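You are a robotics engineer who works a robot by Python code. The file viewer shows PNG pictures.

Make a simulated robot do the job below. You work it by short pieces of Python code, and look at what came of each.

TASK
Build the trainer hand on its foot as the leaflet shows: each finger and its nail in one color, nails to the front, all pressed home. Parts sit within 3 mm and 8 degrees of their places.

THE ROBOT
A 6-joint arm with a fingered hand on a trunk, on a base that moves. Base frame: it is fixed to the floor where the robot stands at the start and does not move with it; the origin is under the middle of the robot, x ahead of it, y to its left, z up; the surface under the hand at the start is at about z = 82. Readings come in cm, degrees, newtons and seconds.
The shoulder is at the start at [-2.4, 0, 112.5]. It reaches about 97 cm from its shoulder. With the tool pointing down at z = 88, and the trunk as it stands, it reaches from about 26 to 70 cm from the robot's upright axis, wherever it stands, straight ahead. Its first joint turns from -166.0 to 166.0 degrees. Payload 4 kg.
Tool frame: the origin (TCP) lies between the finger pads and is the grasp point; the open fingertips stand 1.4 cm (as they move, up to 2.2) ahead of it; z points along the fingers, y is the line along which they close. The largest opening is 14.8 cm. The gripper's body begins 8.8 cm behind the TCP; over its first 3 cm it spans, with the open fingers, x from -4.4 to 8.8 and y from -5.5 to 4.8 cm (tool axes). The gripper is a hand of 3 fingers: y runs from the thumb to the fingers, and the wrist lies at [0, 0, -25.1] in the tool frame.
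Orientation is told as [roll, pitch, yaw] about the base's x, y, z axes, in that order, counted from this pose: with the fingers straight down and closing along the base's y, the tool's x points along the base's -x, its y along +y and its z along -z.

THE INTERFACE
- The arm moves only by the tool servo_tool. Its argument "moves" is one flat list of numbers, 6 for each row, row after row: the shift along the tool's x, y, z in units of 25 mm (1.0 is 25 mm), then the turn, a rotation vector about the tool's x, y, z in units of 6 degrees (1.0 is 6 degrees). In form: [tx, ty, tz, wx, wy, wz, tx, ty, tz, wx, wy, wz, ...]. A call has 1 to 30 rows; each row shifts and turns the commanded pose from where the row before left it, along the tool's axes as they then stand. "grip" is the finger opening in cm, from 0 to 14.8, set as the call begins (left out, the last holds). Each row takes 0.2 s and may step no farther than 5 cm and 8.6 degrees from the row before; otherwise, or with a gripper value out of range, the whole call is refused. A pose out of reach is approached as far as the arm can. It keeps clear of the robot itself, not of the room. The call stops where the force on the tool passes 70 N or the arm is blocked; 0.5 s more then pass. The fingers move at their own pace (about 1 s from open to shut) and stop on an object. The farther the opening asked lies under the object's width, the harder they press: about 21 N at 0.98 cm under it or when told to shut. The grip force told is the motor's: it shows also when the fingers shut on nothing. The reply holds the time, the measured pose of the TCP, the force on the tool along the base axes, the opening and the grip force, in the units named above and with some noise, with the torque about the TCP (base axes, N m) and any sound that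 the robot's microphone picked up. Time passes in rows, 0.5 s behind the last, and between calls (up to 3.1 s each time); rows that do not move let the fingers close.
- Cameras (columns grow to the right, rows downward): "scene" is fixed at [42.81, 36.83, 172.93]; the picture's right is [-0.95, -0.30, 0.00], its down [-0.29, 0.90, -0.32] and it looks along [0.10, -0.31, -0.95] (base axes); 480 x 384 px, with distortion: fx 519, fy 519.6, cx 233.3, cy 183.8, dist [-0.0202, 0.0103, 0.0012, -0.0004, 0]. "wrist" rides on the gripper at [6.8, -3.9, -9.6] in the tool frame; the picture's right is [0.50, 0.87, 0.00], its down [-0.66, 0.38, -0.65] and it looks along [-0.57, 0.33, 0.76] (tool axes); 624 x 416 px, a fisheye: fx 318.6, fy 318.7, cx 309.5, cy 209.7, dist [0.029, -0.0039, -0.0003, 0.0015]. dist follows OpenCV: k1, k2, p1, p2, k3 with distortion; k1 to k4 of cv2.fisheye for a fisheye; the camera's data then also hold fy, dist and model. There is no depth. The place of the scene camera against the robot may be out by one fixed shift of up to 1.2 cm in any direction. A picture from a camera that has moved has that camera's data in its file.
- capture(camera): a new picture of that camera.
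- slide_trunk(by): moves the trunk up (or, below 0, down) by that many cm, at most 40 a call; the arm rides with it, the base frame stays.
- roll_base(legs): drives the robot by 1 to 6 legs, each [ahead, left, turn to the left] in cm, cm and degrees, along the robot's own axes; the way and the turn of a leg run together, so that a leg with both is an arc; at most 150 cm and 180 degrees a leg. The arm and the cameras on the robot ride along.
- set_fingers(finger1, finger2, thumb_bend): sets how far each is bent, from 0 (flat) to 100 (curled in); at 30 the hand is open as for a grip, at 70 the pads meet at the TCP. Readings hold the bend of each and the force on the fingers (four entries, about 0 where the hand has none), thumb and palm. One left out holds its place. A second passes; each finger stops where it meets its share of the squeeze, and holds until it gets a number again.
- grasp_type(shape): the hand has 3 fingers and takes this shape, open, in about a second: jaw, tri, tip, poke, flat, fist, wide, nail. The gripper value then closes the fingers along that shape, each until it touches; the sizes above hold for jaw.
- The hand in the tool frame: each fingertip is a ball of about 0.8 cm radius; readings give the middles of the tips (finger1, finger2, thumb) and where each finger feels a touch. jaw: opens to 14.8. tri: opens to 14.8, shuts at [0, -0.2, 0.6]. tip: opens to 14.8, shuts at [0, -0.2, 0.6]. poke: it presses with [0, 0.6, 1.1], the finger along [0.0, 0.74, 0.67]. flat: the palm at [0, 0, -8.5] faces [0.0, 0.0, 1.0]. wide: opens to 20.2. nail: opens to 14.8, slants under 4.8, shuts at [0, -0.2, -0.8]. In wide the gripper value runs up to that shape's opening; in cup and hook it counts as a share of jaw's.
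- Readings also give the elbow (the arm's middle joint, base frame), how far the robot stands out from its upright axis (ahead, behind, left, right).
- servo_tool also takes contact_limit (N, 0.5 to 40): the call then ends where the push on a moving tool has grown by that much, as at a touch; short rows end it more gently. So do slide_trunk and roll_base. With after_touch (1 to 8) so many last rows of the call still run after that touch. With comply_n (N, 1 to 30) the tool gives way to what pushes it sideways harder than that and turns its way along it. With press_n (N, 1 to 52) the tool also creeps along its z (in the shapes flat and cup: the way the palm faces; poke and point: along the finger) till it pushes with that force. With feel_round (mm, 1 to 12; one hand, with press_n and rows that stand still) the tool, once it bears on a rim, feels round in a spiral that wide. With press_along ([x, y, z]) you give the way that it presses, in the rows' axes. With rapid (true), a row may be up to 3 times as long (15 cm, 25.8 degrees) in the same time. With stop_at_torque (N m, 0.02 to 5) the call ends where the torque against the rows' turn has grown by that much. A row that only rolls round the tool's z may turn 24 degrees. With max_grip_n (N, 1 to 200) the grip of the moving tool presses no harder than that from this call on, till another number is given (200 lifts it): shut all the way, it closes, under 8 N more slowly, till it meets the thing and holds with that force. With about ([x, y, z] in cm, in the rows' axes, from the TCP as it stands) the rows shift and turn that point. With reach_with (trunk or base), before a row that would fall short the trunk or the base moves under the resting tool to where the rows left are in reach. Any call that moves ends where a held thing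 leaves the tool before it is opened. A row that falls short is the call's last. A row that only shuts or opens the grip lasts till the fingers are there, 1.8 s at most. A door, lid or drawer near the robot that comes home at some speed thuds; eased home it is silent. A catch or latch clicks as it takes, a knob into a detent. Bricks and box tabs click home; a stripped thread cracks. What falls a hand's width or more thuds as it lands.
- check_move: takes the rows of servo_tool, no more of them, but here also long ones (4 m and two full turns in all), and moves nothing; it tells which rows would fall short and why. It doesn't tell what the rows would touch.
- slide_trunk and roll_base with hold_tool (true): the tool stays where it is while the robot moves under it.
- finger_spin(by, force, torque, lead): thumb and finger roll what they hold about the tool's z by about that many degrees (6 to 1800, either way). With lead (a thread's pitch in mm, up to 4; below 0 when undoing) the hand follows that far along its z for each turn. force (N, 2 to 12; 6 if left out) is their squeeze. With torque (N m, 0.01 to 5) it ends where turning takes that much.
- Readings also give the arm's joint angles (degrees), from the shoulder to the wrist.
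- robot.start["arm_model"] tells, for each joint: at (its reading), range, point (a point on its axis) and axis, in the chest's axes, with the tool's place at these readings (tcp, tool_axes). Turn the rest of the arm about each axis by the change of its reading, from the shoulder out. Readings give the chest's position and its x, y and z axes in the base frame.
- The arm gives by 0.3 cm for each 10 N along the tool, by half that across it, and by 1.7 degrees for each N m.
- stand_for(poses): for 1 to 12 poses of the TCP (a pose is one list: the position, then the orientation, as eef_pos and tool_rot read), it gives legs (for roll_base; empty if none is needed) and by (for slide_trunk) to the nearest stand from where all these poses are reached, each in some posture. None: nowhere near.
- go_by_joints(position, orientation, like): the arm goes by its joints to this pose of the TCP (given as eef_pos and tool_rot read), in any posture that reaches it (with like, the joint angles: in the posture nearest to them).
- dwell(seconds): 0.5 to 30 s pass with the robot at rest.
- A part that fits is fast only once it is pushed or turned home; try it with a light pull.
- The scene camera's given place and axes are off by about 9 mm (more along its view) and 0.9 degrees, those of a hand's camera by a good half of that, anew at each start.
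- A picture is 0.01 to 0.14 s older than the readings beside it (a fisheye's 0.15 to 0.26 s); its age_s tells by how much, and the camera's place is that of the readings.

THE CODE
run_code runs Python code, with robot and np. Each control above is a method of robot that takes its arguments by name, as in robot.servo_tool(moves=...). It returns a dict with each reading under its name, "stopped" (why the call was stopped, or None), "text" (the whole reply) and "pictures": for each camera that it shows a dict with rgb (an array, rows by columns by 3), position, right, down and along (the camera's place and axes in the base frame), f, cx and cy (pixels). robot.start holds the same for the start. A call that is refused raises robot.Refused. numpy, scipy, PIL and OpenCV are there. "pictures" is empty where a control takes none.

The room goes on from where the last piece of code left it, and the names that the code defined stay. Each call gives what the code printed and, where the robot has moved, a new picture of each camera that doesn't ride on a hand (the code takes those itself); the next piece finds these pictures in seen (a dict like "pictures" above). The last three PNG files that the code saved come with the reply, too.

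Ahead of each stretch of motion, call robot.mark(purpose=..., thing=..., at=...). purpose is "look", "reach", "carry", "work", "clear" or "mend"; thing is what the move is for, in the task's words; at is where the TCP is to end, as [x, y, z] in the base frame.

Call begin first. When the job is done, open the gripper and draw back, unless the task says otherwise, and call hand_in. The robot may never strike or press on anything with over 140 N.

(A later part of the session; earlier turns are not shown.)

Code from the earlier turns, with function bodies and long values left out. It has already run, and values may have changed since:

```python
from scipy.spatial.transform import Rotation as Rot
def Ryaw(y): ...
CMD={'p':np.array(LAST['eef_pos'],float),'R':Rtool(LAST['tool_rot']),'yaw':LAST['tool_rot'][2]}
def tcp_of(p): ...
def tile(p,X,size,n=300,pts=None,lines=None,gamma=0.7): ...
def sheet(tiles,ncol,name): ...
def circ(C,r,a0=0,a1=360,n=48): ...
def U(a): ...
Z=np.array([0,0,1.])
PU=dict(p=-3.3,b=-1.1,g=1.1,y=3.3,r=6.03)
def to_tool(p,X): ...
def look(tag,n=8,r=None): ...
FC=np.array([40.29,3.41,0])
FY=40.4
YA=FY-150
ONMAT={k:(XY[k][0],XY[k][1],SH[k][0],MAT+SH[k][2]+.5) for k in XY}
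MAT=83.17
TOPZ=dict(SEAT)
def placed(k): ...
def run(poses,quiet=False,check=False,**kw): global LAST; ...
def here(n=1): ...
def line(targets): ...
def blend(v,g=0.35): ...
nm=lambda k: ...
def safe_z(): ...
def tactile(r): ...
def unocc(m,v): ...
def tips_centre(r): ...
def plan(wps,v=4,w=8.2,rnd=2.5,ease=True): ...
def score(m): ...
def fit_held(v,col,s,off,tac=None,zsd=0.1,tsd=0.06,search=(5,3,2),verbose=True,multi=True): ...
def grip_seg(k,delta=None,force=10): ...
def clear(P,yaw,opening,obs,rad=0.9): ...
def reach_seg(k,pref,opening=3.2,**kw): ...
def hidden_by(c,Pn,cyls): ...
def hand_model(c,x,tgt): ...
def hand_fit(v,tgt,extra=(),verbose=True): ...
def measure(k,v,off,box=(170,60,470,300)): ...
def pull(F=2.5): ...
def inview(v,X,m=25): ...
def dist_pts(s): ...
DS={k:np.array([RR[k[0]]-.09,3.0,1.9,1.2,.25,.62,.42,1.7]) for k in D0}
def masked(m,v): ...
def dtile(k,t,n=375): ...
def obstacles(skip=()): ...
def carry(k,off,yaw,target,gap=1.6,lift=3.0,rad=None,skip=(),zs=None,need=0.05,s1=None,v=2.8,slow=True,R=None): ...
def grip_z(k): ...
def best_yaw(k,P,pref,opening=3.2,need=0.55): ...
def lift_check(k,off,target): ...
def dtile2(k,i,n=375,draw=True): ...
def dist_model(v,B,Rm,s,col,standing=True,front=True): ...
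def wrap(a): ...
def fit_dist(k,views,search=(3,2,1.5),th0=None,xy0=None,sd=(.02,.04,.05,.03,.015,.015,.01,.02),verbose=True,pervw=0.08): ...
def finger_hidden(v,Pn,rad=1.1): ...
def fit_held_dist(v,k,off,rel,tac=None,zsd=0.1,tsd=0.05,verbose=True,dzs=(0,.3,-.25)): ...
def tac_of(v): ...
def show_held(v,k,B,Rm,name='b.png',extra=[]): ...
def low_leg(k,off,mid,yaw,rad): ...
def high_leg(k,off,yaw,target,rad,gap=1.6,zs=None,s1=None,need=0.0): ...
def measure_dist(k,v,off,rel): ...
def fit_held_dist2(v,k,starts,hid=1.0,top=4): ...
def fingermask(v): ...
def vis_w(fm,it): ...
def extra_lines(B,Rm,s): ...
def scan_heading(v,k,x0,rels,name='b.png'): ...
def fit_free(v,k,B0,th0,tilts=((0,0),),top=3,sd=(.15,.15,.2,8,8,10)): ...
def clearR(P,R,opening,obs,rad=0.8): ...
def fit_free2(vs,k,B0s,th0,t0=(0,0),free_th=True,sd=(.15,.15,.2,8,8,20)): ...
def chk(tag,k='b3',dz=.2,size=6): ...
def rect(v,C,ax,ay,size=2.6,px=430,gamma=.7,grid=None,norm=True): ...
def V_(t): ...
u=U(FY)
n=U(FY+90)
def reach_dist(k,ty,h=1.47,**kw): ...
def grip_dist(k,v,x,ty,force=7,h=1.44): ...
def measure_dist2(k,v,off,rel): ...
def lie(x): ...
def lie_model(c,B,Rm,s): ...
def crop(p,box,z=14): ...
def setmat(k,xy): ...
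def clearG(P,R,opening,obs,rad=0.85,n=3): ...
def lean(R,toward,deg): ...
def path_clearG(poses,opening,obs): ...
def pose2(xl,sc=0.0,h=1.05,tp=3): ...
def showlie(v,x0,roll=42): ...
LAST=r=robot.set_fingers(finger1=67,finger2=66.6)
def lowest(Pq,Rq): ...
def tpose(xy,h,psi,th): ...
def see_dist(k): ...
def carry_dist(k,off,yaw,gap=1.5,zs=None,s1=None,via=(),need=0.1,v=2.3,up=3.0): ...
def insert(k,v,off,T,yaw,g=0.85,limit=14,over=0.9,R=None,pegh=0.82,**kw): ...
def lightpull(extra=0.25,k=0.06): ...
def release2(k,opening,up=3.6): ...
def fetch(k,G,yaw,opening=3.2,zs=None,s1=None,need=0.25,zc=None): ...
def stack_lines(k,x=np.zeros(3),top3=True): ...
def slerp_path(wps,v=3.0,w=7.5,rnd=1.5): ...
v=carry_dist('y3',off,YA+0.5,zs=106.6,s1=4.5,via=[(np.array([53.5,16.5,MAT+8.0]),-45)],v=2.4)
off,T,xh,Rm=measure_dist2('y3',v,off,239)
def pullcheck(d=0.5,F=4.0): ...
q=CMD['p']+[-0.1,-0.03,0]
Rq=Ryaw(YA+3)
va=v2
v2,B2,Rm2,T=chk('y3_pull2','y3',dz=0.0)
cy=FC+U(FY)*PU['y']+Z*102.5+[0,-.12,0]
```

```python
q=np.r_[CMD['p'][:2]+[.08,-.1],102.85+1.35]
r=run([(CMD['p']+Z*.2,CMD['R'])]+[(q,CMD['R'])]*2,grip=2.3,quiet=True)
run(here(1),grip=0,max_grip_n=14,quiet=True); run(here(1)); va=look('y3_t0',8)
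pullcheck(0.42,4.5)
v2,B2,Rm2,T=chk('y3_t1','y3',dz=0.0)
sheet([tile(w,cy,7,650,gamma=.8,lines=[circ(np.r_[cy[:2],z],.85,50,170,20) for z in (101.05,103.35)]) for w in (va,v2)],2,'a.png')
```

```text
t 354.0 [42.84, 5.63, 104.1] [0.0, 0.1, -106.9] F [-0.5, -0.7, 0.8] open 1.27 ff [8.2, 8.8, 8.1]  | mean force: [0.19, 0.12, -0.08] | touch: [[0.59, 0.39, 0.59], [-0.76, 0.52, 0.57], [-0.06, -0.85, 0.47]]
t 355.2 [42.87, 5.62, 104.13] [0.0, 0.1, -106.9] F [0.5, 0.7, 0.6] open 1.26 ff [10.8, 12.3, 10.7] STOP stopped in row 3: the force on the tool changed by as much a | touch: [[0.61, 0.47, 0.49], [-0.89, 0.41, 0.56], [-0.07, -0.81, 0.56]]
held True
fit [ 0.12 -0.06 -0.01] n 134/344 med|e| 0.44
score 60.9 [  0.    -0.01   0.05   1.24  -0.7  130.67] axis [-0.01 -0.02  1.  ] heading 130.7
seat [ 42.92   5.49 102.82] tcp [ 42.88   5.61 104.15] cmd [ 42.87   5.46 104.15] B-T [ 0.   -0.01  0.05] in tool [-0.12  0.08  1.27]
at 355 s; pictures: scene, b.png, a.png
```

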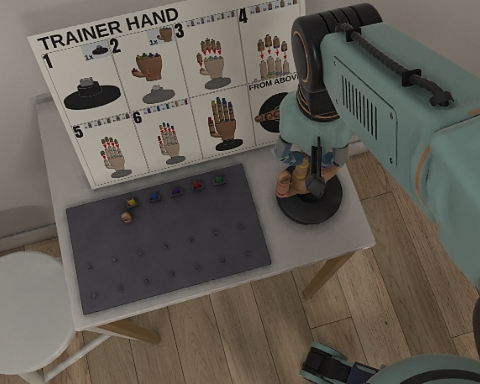

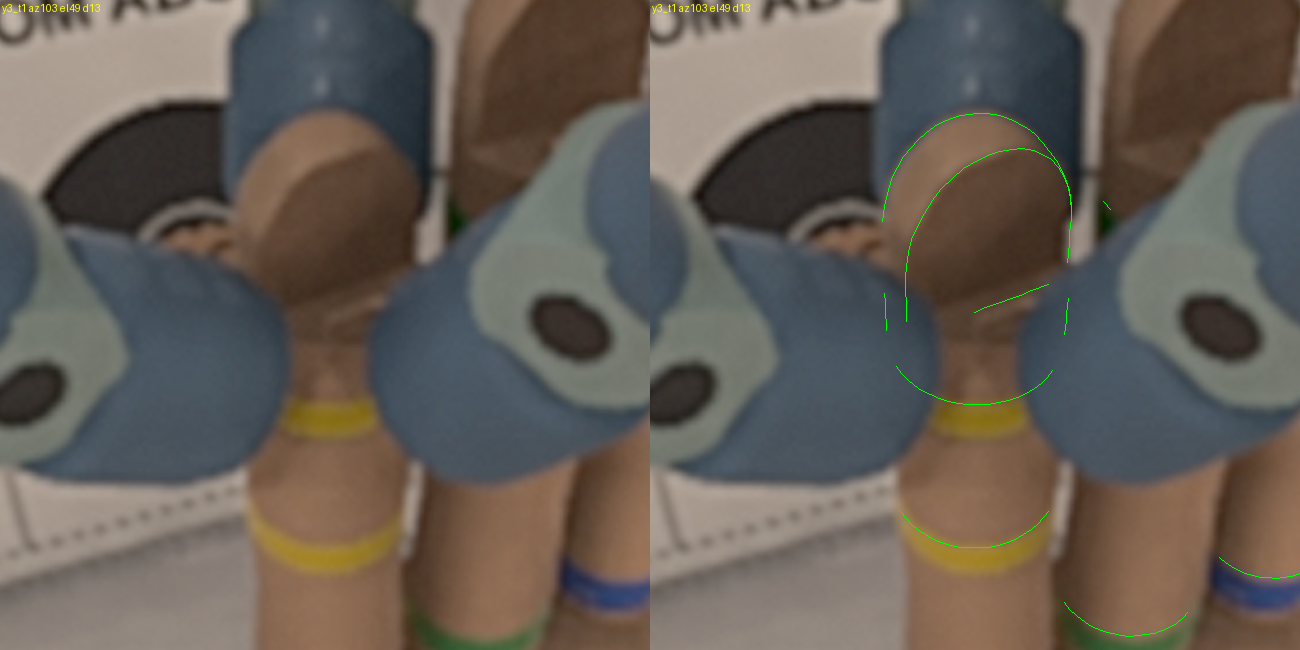

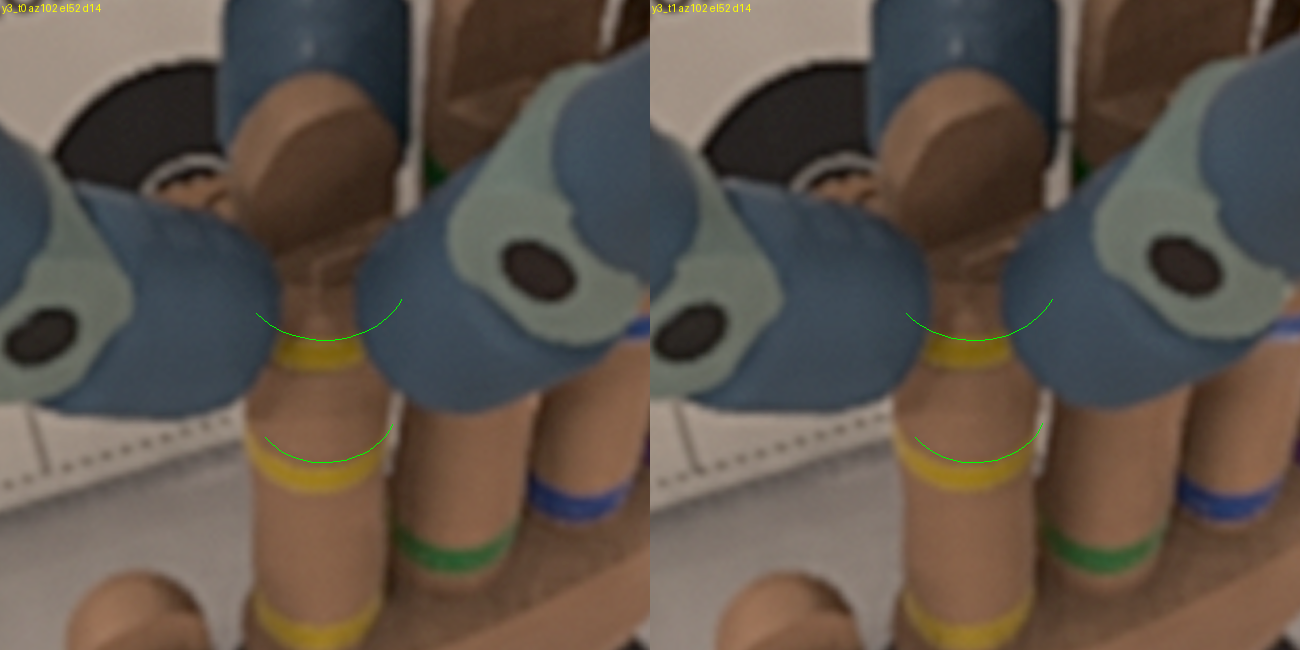

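```python
r=release2('y3',2.9,3.3); vd=look('y3_done',8)
placed('y3'); ONMAT.pop('y3t',None); print(TOPZ)
v,d,x=reach_dist('p3',180,h=1.42,zs=CMD['p'][2]+0.4,s1=5)
```

```text
t 357.3 [42.81, 5.44, 107.88] [0.0, 0.1, -106.9] F [1.2, 0.1, 1.2] open 2.96 ff [0.0, 0.0, 0.1]  | 
{'p': np.float64(101.08474959974703), 'b': np.float64(106.2), 'g': np.float64(107.0036039615301), 'y': np.float64(105.80546955731941), 'r': np.float64(98.08441422498854)}
clearance (0.41, 'Fg', array([ 43.2,   5.6, 107.5])) rows 15
t 360.7 [69.59, 18.31, 84.63] [0.2, 0.1, -57.1] F [-0.1, -0.6, -0.2] open 2.91 ff [0.0, 0.1, 0.0]  | mean force: [-0.22, 0.21, -0.07]
pose err [0.04 0.21 0.1 ] [-0.13  0.13  0.23]
p3 xy [69.57 18.25] theta 123.1 shape [0.77 3.   1.85 1.2  0.2  0.63 0.42 1.61] score 97
offset from tcp [-0.05 -0.1 ] from map [-0.    0.11] theta change 0.09774324471511875 yaw now -57.21071586958186 height 1.518600751271805
at 361 s; pictures: scene, a.png
```

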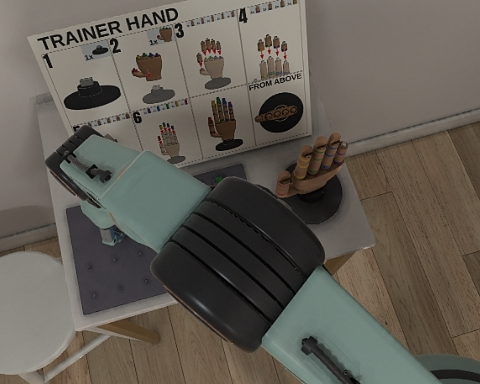

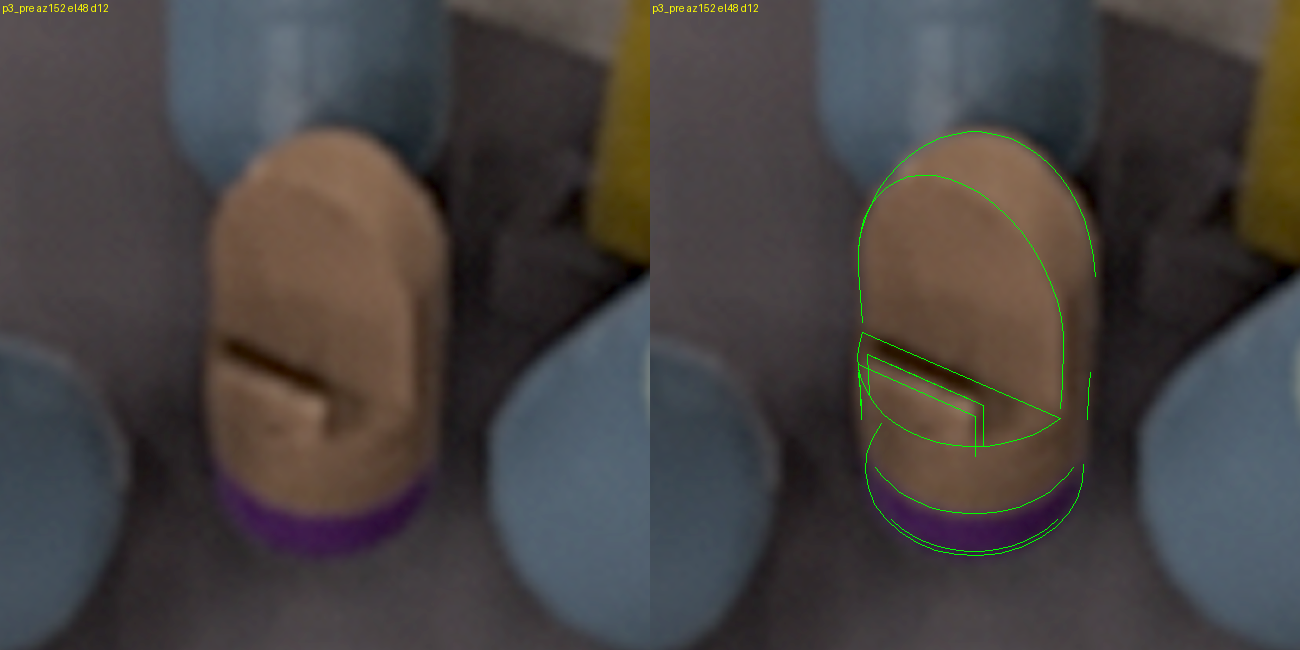

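```python
v,off,xx=grip_dist('p3',v,x,180,10,h=1.36); print(off,xx)
```

```text
t 361.3 [69.51, 18.12, 84.56] [0.2, 0.1, -56.8] F [-0.2, 0.4, -0.4] open 2.91 ff [0.0, 0.1, 0.0]  | 
t 363.4 [69.51, 18.13, 84.57] [0.2, 0.1, -56.8] F [-0.1, -0.9, -0.3] open 1.47 ff [8.0, 6.8, 8.2]  | mean force: [0.26, 0.08, -0.06] | touch: [[0.82, 0.22, 0.54], [-0.38, 0.33, 0.41], [0.12, -0.88, 0.53]]
9.9 [[1.23, 0.68, 0.5], [-0.87, 0.5, 0.5], [0.03, -1.43, 0.55]] [67.0, 69.0, 66.0]
pose err [-0.06  0.02  0.07] [-0.22  0.05  0.06]
height 1.3617377317934114
held [  0.16  -0.14   1.31   0.32   1.21 182.26] score 78 bottom in tool [ 0.18 -0.13  1.31]
[ 0.18 -0.13  1.31] [  0.16  -0.14   1.31   0.32   1.21 182.26]
at 363 s; pictures: scene, b.png
```

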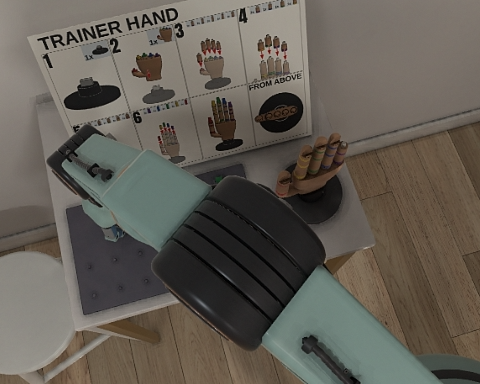

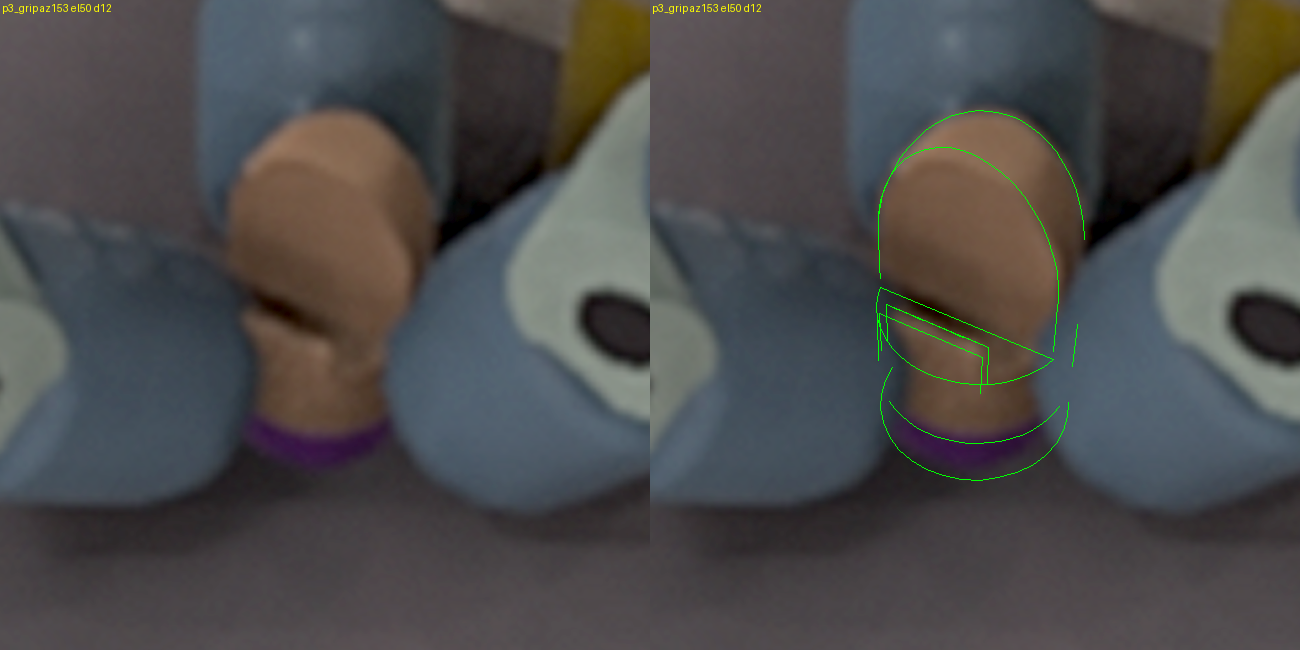

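```python
v=carry_dist('p3',off,-50.5,zs=109.3,s1=11.5,via=[(np.array([58,14.5,MAT+7.5]),-55)],v=2.6,need=0.05)
off,T,xh,Rm=measure_dist2('p3',v,off,182)
```

```text
clearance (-0.04, 'Fb', array([ 38. ,   1.2, 106.1])) rows 3 23
Traceback (most recent call last):
  File "code188", line 1, in <module>
    v=carry_dist('p3',off,-50.5,zs=109.3,s1=11.5,via=[(np.array([58,14.5,MAT+7.5]),-55)],v=2.6,need=0.05)
  File "code158", line 11, in carry_dist
    if cl[0]<need: raise RuntimeError('too close')
                   ^^^^^^^^^^^^^^^^^^^^^^^^^^^^^^^
RuntimeError: too close
at 363 s; pictures: none, as the robot has not moved
```

```python
d=CMD['R']@np.array([0.17,-0.12,0]); q=CMD['p']+d*[1,1,0]
robot.mark(purpose='reach',thing=nm('p3'),at=q.tolist())
run([(q,CMD['R'])]*2,grip=2.4,quiet=True); run(here(1),grip=0,max_grip_n=10,quiet=True); run(here(2)); print(LAST['grasp_force'],LAST['fingertips'],LAST['bend'])
v=look('p3_grip',8); P,R=tcp_of(v); blend(v,0.4); print('height',P[2]-MAT)
B,Rm,xx=fit_held_dist(v,'p3',np.array([0,0,P[2]-MAT]),180,tac_of(v),0.06,dzs=(0,)); show_held(v,'p3',B,Rm,extra=extra_lines(B,Rm,DS['p3'])); off=to_tool(v,B)
```

```text
t 365.7 [69.36, 18.12, 84.42] [0.2, 0.1, -56.7] F [-0.1, 0.0, -0.6] open 1.15 ff [7.2, 5.6, 6.8]  | mean force: [-0.64, 0.01, 0.32] | touch: [[0.84, 0.48, 0.65], [-0.61, 0.41, 0.56], [0.05, -0.71, 0.59]]
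6.9 [[1.24, 0.72, 0.53], [-1.11, 0.56, 0.5], [0.05, -1.31, 0.59]] [67.0, 68.0, 67.0]
pose err [ 0.11 -0.07 -0.  ] [-0.08  0.06 -0.05]
height 1.3204985291418296
held [  0.05   0.06   1.28  -0.75   0.94 188.87] score 79 bottom in tool [0.06 0.05 1.27]
at 366 s; pictures: scene, b.png
```

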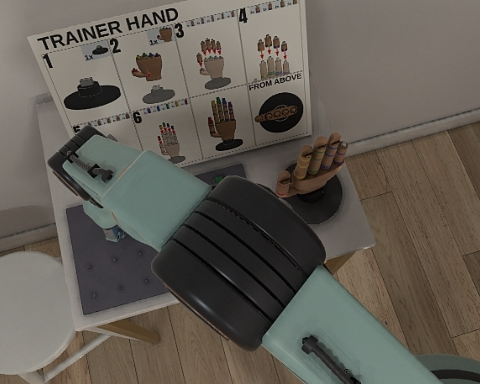

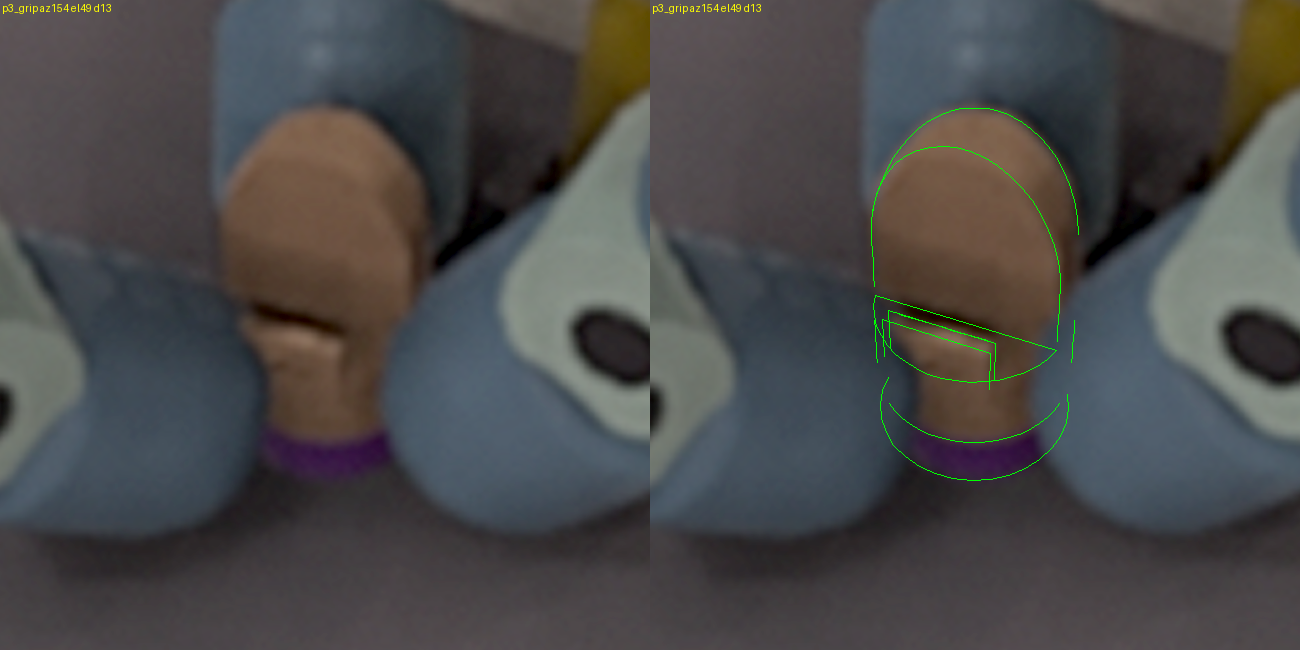

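```python
v=carry_dist('p3',off,-53.5,zs=109.3,s1=11.5,via=[(np.array([58,14.5,MAT+7.5]),-55)],v=2.6,need=-0.03)
off,T,xh,Rm=measure_dist2('p3',v,off,189)
```

```text
clearance (0.11, 'Fb', array([ 37.8,   1.2, 106.1])) rows 3 23
t 371.5 [37.6, 1.23, 103.86] [-0.1, 0.2, -53.7] F [0.9, -0.2, 0.1] open 1.15 ff [6.8, 5.9, 6.7]  | mean force: [-0.11, 0.38, -0.28] | touch: [[0.83, 0.44, 0.56], [-0.51, 0.32, 0.52], [0.01, -0.78, 0.59]]
7.7 [[1.24, 0.72, 0.53], [-1.0, 0.61, 0.56], [0.05, -1.31, 0.59]] [67.0, 68.0, 67.0]
held [  0.13  -0.01   1.19  -0.16  -2.16 192.46] score 80 bottom in tool [ 0.11 -0.02  1.19]
fit [ 0.08 -0.07 -0.01] n 112/302 med|e| 0.35
B [ 37.5    1.31 102.73] seat [ 37.86   1.2  101.08] move [ 0.36 -0.11 -1.65] pose err [-0.19  0.04  0.06] bed heading 138.8 want 130.4 axis [-0.02  0.03  1.  ]
at 371 s; pictures: scene, a.png, b.png
```

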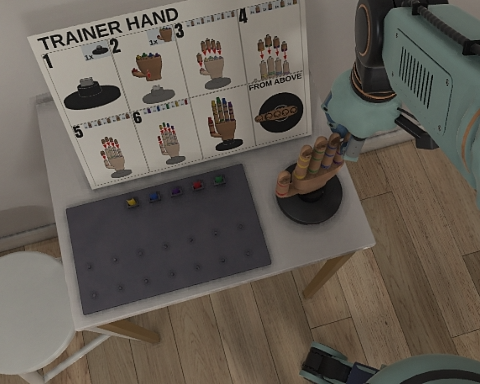

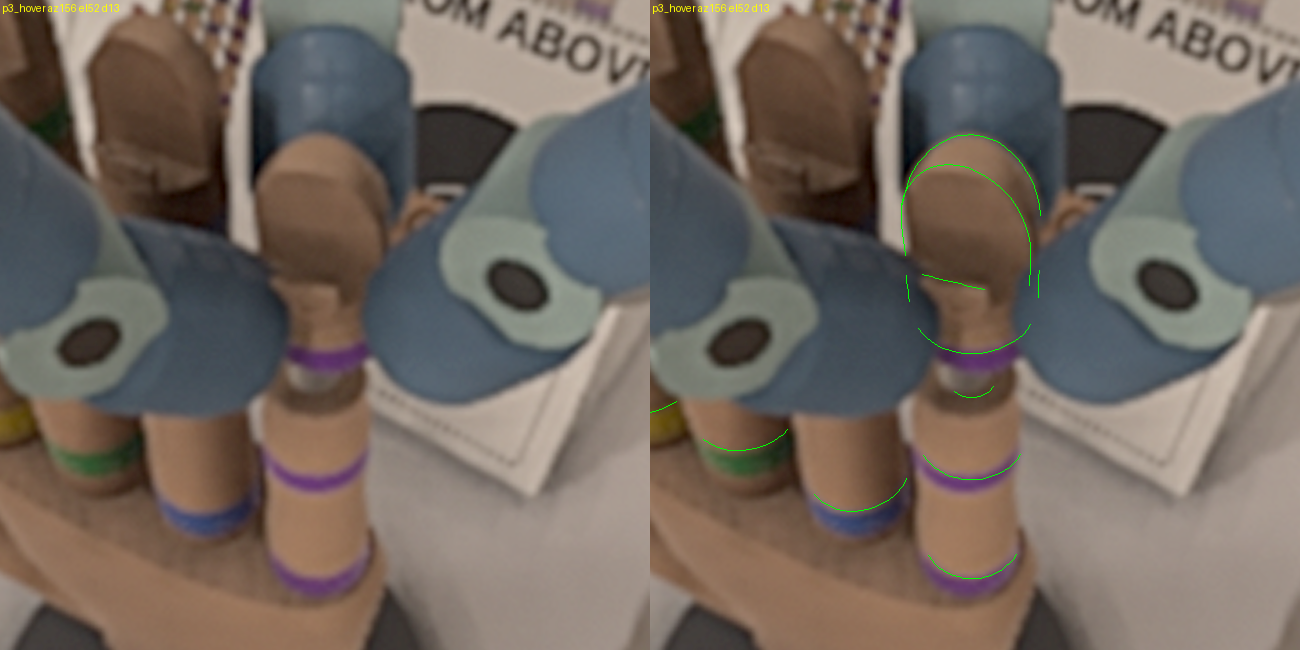

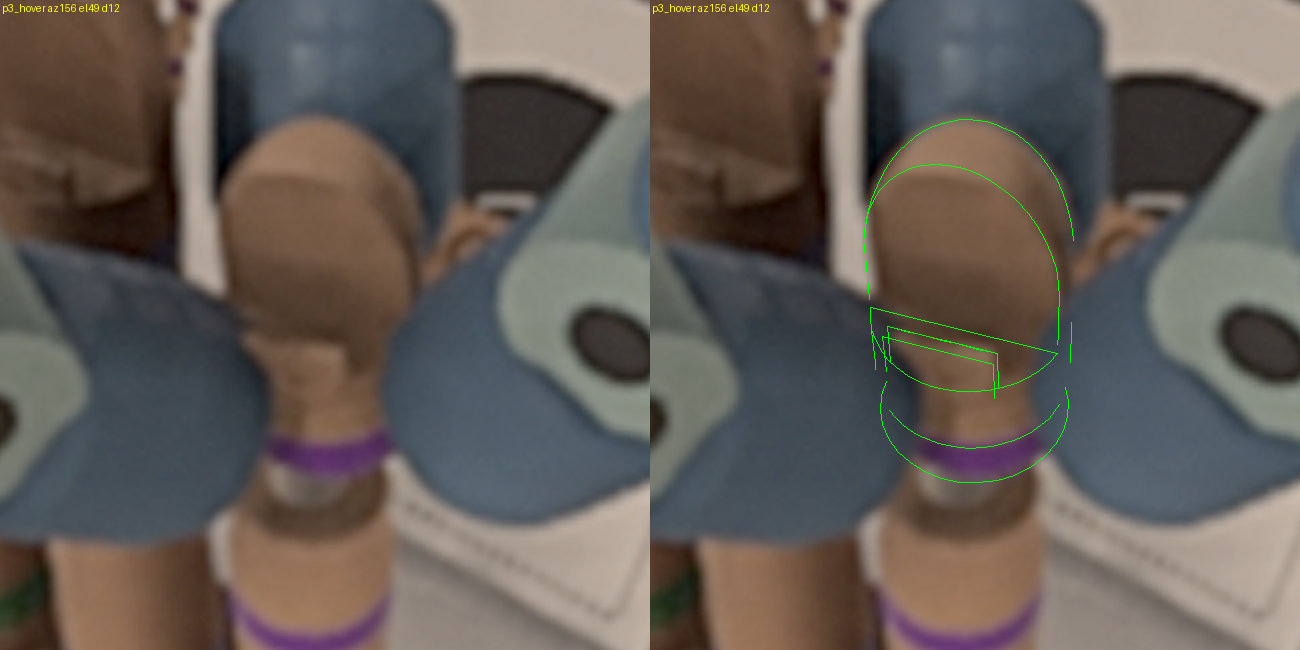

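```python
T2=T+[0.04,0.08,0]
r=insert('p3',v,off,T2,-56.0,g=0.85,limit=18,over=1.2,max_grip_n=18)
v2,B2,Rm2,T=chk('p3_in','p3',dz=0.1)
```

```text
t 374.2 [37.88, 1.36, 101.95] [0.0, -0.2, -56.2] F [-0.8, -0.5, 15.8] open 1.23 ff [18.7, 16.8, 19.2]  | touch: [[0.78, 0.27, 0.49], [-0.58, 0.34, 0.39], [0.03, -0.83, 0.47]] | heard: snap
z over expected home -0.42
fit [ 0.05  0.01 -0.01] n 119/302 med|e| 0.40
score 65.3 [  0.04   0.05  -0.08  -4.07  -0.09 136.65] axis [-0.    0.07  1.  ] heading 136.7
seat [ 37.83   1.28 101.08] tcp [ 37.96   1.39 101.85] cmd [ 38.14   1.16 101.02] B-T [0.04 0.05 0.02] in tool [-0.   -0.11  0.76]
at 374 s; pictures: scene, b.png
```

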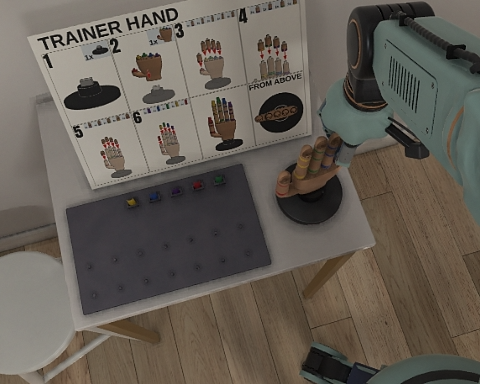

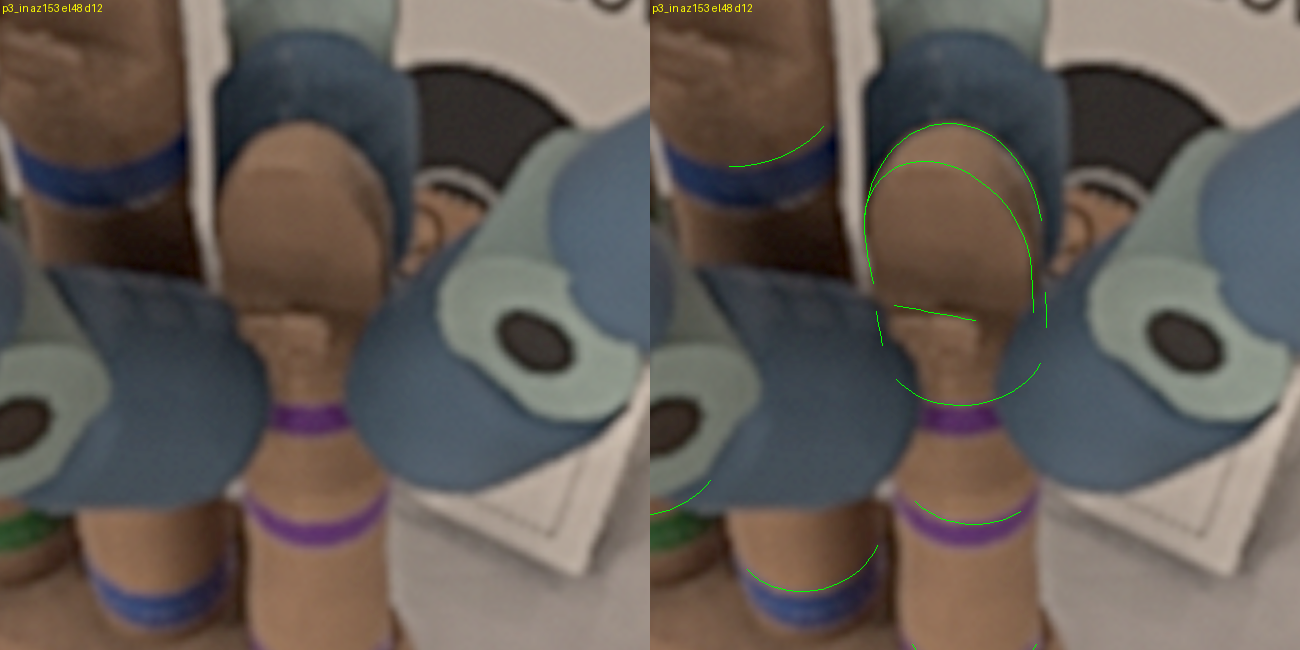

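```python
q=np.r_[37.98,1.15,101.08+1.25]; robot.mark(purpose='work',thing=nm('p3'),at=q.tolist())
r=run([(CMD['p']+Z*.7,CMD['R']),(q,Ryaw(-50))]+[(q,Ryaw(-45))]*3,grip=2.3)
v2,B2,Rm2,T=chk('p3_free','p3',dz=0.0); blend(v2)
sheet([rect(w,np.r_[37.87,1.3,101.08+1.65],-u,-n,size=3.2,grid=.4,px=650,gamma=.8) for w in (V_('p3_in'),v2)],2,'a.png')
```

```text
t 375.3 [37.89, 1.28, 102.49] [-0.1, 0.0, -45.0] F [0.8, 0.5, -0.6] open 2.3 ff [0.0, 0.0, 0.1]  | mean force: [0.42, -0.23, -0.07]
fit [0.1  0.   0.02] n 105/302 med|e| 0.42
score 85.3 [ -0.02   0.04   0.07  -0.9   -0.59 139.02] axis [-0.01  0.02  1.  ] heading 139.0
seat [ 37.88   1.28 101.11] tcp [ 37.87   1.32 102.47] cmd [ 37.98   1.15 102.33] B-T [-0.02  0.04  0.07] in tool [ 0.   -0.    1.29]
pose err [-0.11  0.17  0.14] [ 0.12 -0.03  0.01]
at 375 s; pictures: scene, b.png, a.png
```

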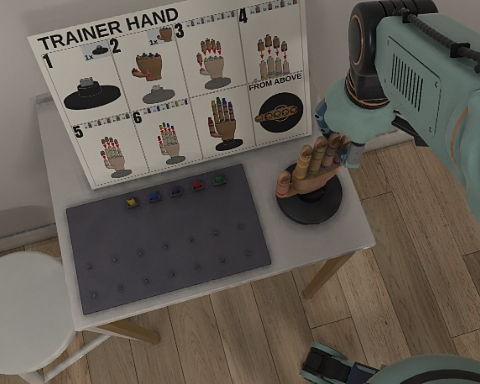

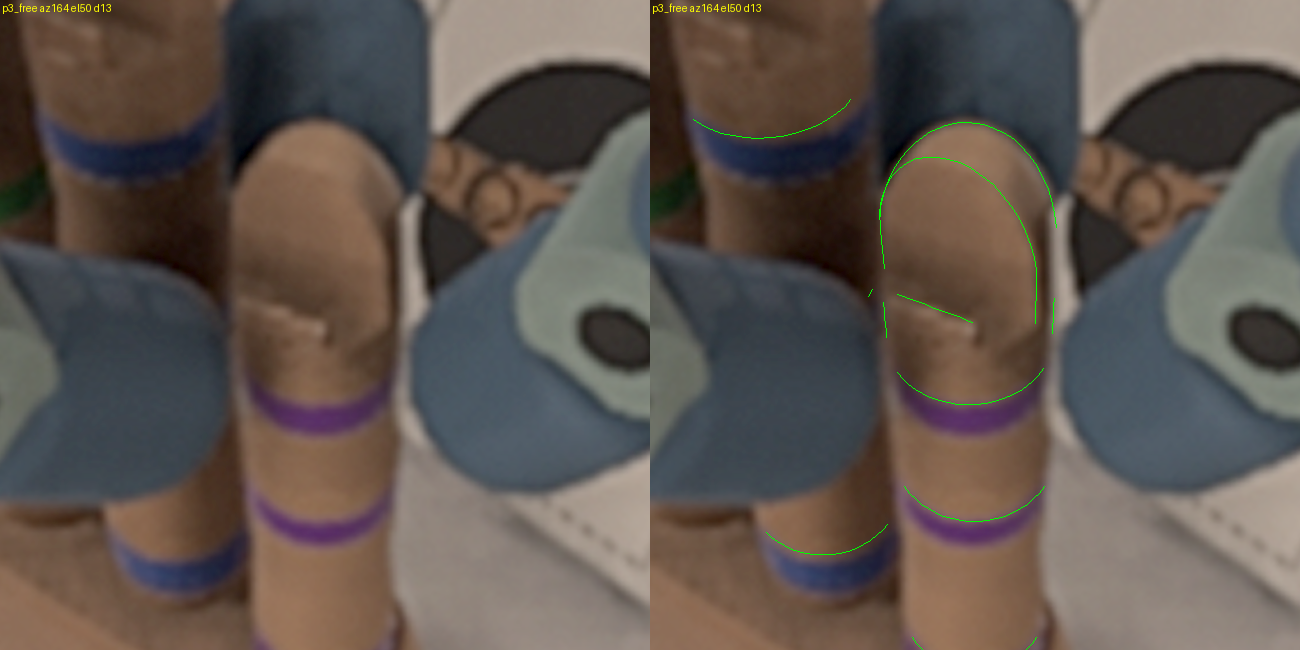

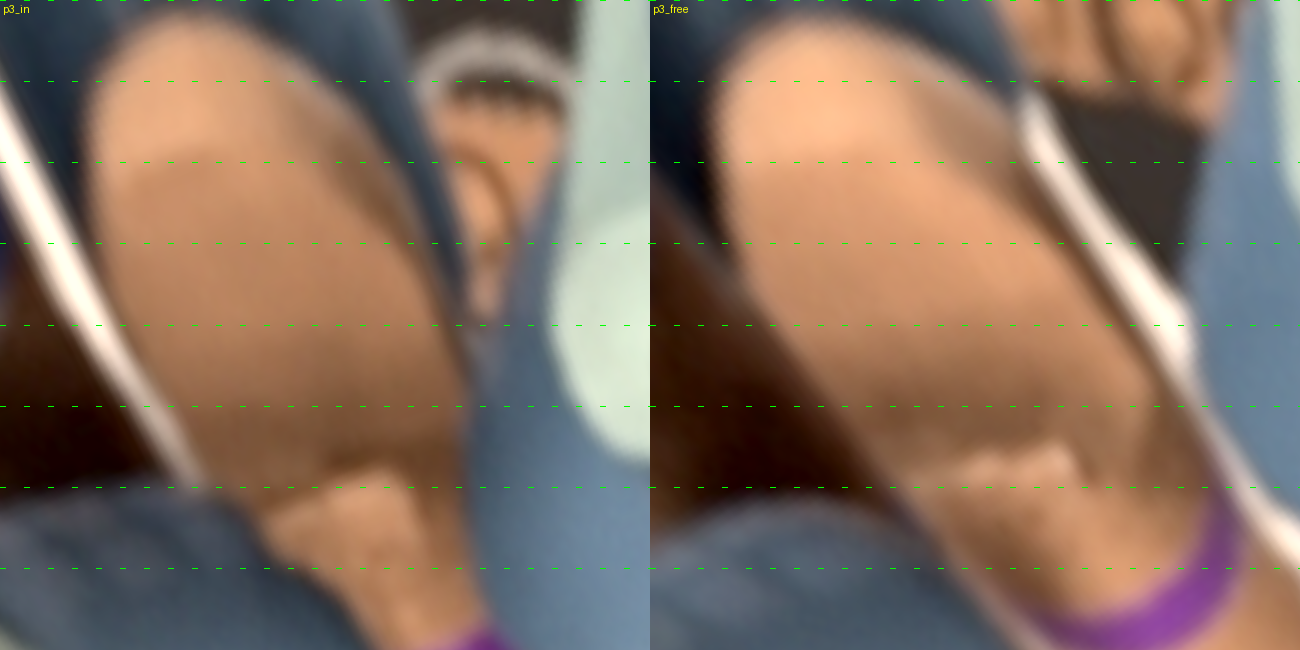

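```python
q=CMD['p']-Z*.12
run([(q,CMD['R'])],quiet=True); run(here(1),grip=0,max_grip_n=15,quiet=True); run(here(1)); va=look('p3_tw0',8)
q=CMD['p']-Z*.3
r=run([(q,Ryaw(a)) for a in (-47,-50,-53,-54.3,-54.3,-54.3)]); print(r['ft_torque'])
v2=look('p3_tw1',8)
for w in (va,v2): o=fit_free(w,'p3',np.array([37.87,1.3,101.12]),135,((0,0),),sd=(.1,.1,.15,2,2,10))
sheet([rect(w,np.r_[37.87,1.3,101.08+1.65],-u,-n,size=3.2,grid=.4,px=650,gamma=.8) for w in (va,v2)],2,'a.png')
```

```text
t 377.2 [37.99, 1.35, 102.29] [-0.1, 0.1, -45.2] F [-1.6, -0.7, -0.6] open 1.02 ff [9.9, 8.8, 10.6]  | mean force: [-0.18, -0.37, -0.17] | touch: [[0.74, 0.4, 0.61], [-0.55, 0.43, 0.47], [-0.07, -0.77, 0.63]]
t 378.5 [37.96, 1.29, 102.26] [-0.1, 0.1, -54.4] F [-0.7, -0.4, 4.9] open 1.13 ff [16.0, 13.7, 16.1]  | mean force: [-0.79, 0.59, 4.37] | touch: [[0.69, 0.3, 0.55], [-0.65, 0.4, 0.41], [-0.03, -0.77, 0.58]]
[0.0, 0.03, 0.03]
score 72.1 [  0.06  -0.     0.06  -0.23  -0.16 137.46] axis [-0.  0.  1.] heading 137.5
score 66.6 [  0.07  -0.03   0.1   -0.88  -0.74 136.54] axis [-0.01  0.02  1.  ] heading 136.5
at 379 s; pictures: scene, a.png
```

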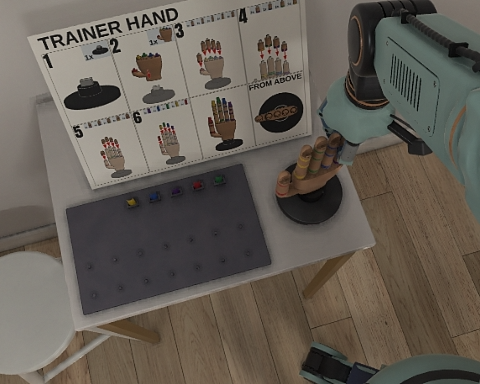

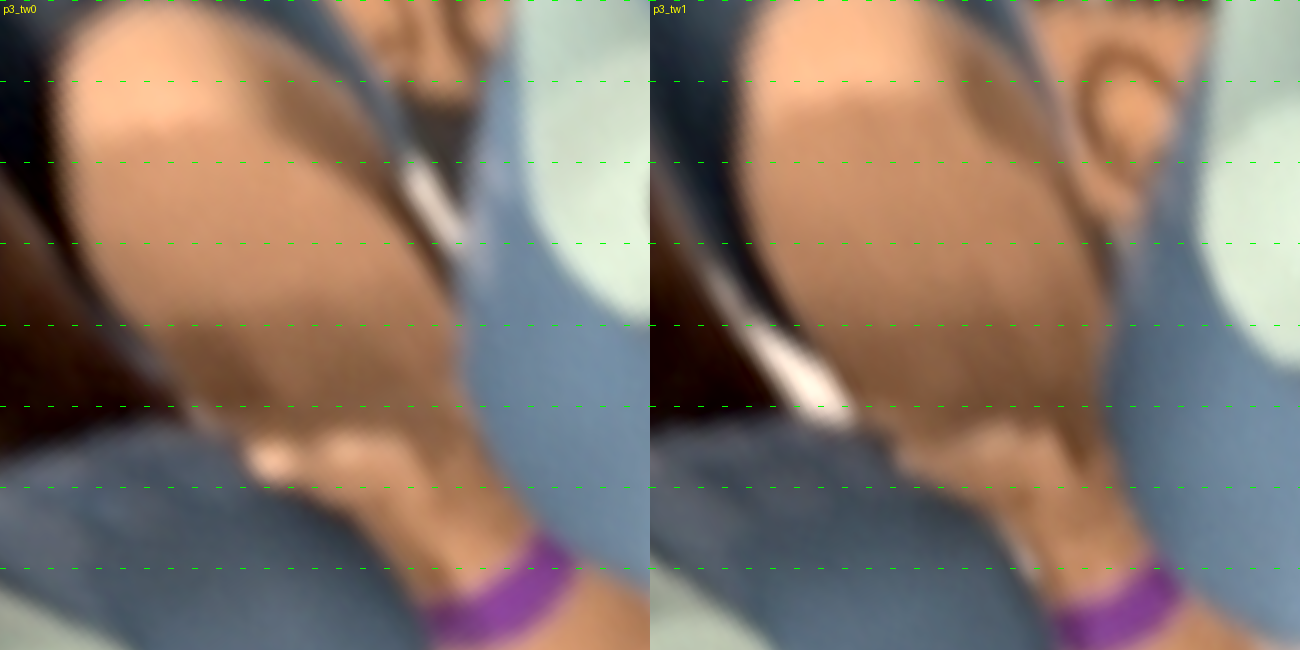

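```python
q=CMD['p']+Z*.3
r=run([(q,Ryaw(a)) for a in (-55,-57,-60,-62,-62,-62)],max_grip_n=20); print(r['ft_torque'],r['fingertips'])
v2=look('p3_tw2',8)
o=fit_free(v2,'p3',np.array([37.87,1.3,101.12]),133,((0,0),),sd=(.1,.1,.15,2,2,10))
sheet([rect(v2,np.r_[37.87,1.3,101.08+1.65],-u,-n,size=3.2,grid=.4,px=650,gamma=.8),tile(v2,np.r_[37.87,1.3,102],7,650)],2,'a.png')
```

```text
t 380.0 [37.86, 1.16, 102.35] [-0.1, 0.4, -62.2] F [-0.1, -0.3, -0.3] open 1.07 ff [13.2, 12.2, 14.4]  | mean force: [0.05, 0.67, 0.33] | touch: [[0.66, 0.38, 0.63], [-0.62, 0.32, 0.45], [-0.05, -0.8, 0.6]]
[0.04, 0.01, 0.03] [[1.15, 0.65, 0.62], [-0.93, 0.67, 0.5], [0.01, -1.26, 0.64]]
score 64.3 [  0.    -0.1    0.08  -0.16  -1.3  126.75] axis [-0.02  0.    1.  ] heading 126.7
at 380 s; pictures: scene, a.png
```

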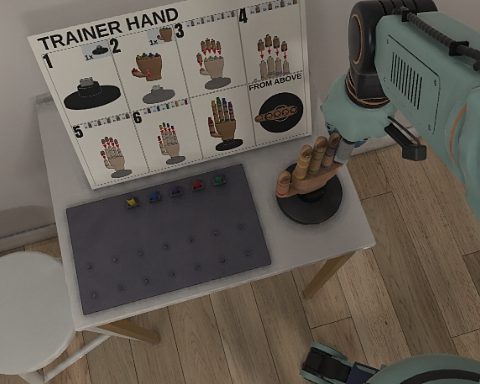

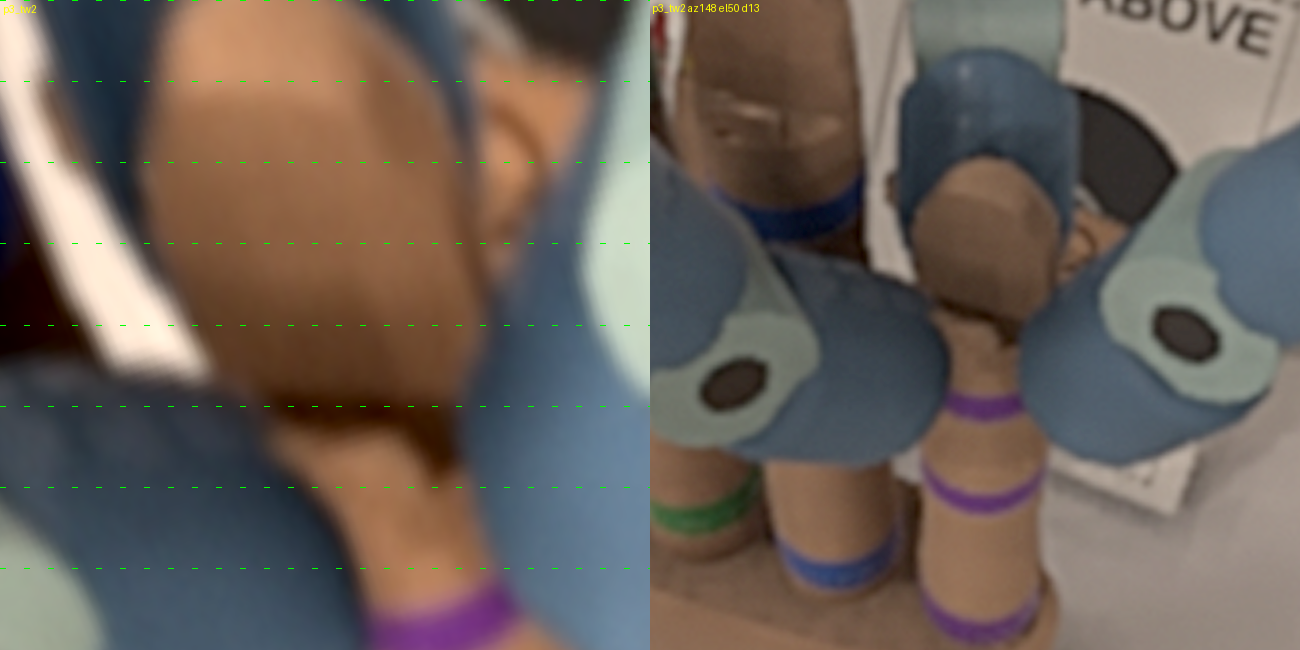

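```python
run([(CMD['p'],Ryaw(-58.5))]*2,quiet=True); va=look('p3_t0',8)
pullcheck(0.45,4.5)
v2,B2,Rm2,T=chk('p3_t1','p3',dz=0.0)
cp=FC+U(FY)*PU['p']+Z*101+[.08,0,0]
sheet([tile(w,cp,7,650,gamma=.8,lines=[circ(np.r_[cp[:2],z],.8,100,220,20) for z in (99.7,101.58)]) for w in (va,v2)],2,'a.png')
```

```text
t 382.3 [37.82, 1.24, 102.64] [-0.1, 0.0, -58.7] F [0.9, -0.3, -0.6] open 1.04 ff [17.6, 16.5, 19.6] STOP stopped in row 4: the force on the tool changed by as much a | mean force: [-0.68, 0.93, -6.73] | touch: [[0.62, 0.31, 0.59], [-0.71, 0.2, 0.49], [-0.01, -0.76, 0.53]]
held True
fit [ 0.08 -0.09  0.02] n 102/302 med|e| 0.32
score 65.8 [  0.01  -0.02   0.47  -1.73  -2.77 128.53] axis [-0.05  0.03  1.  ] heading 128.5
seat [ 37.86   1.19 101.1 ] tcp [ 37.87   1.24 102.66] cmd [ 37.94   1.21 102.66] B-T [ 0.01 -0.02  0.47] in tool [-0.06 -0.03  1.09]
at 382 s; pictures: scene, b.png, a.png
```

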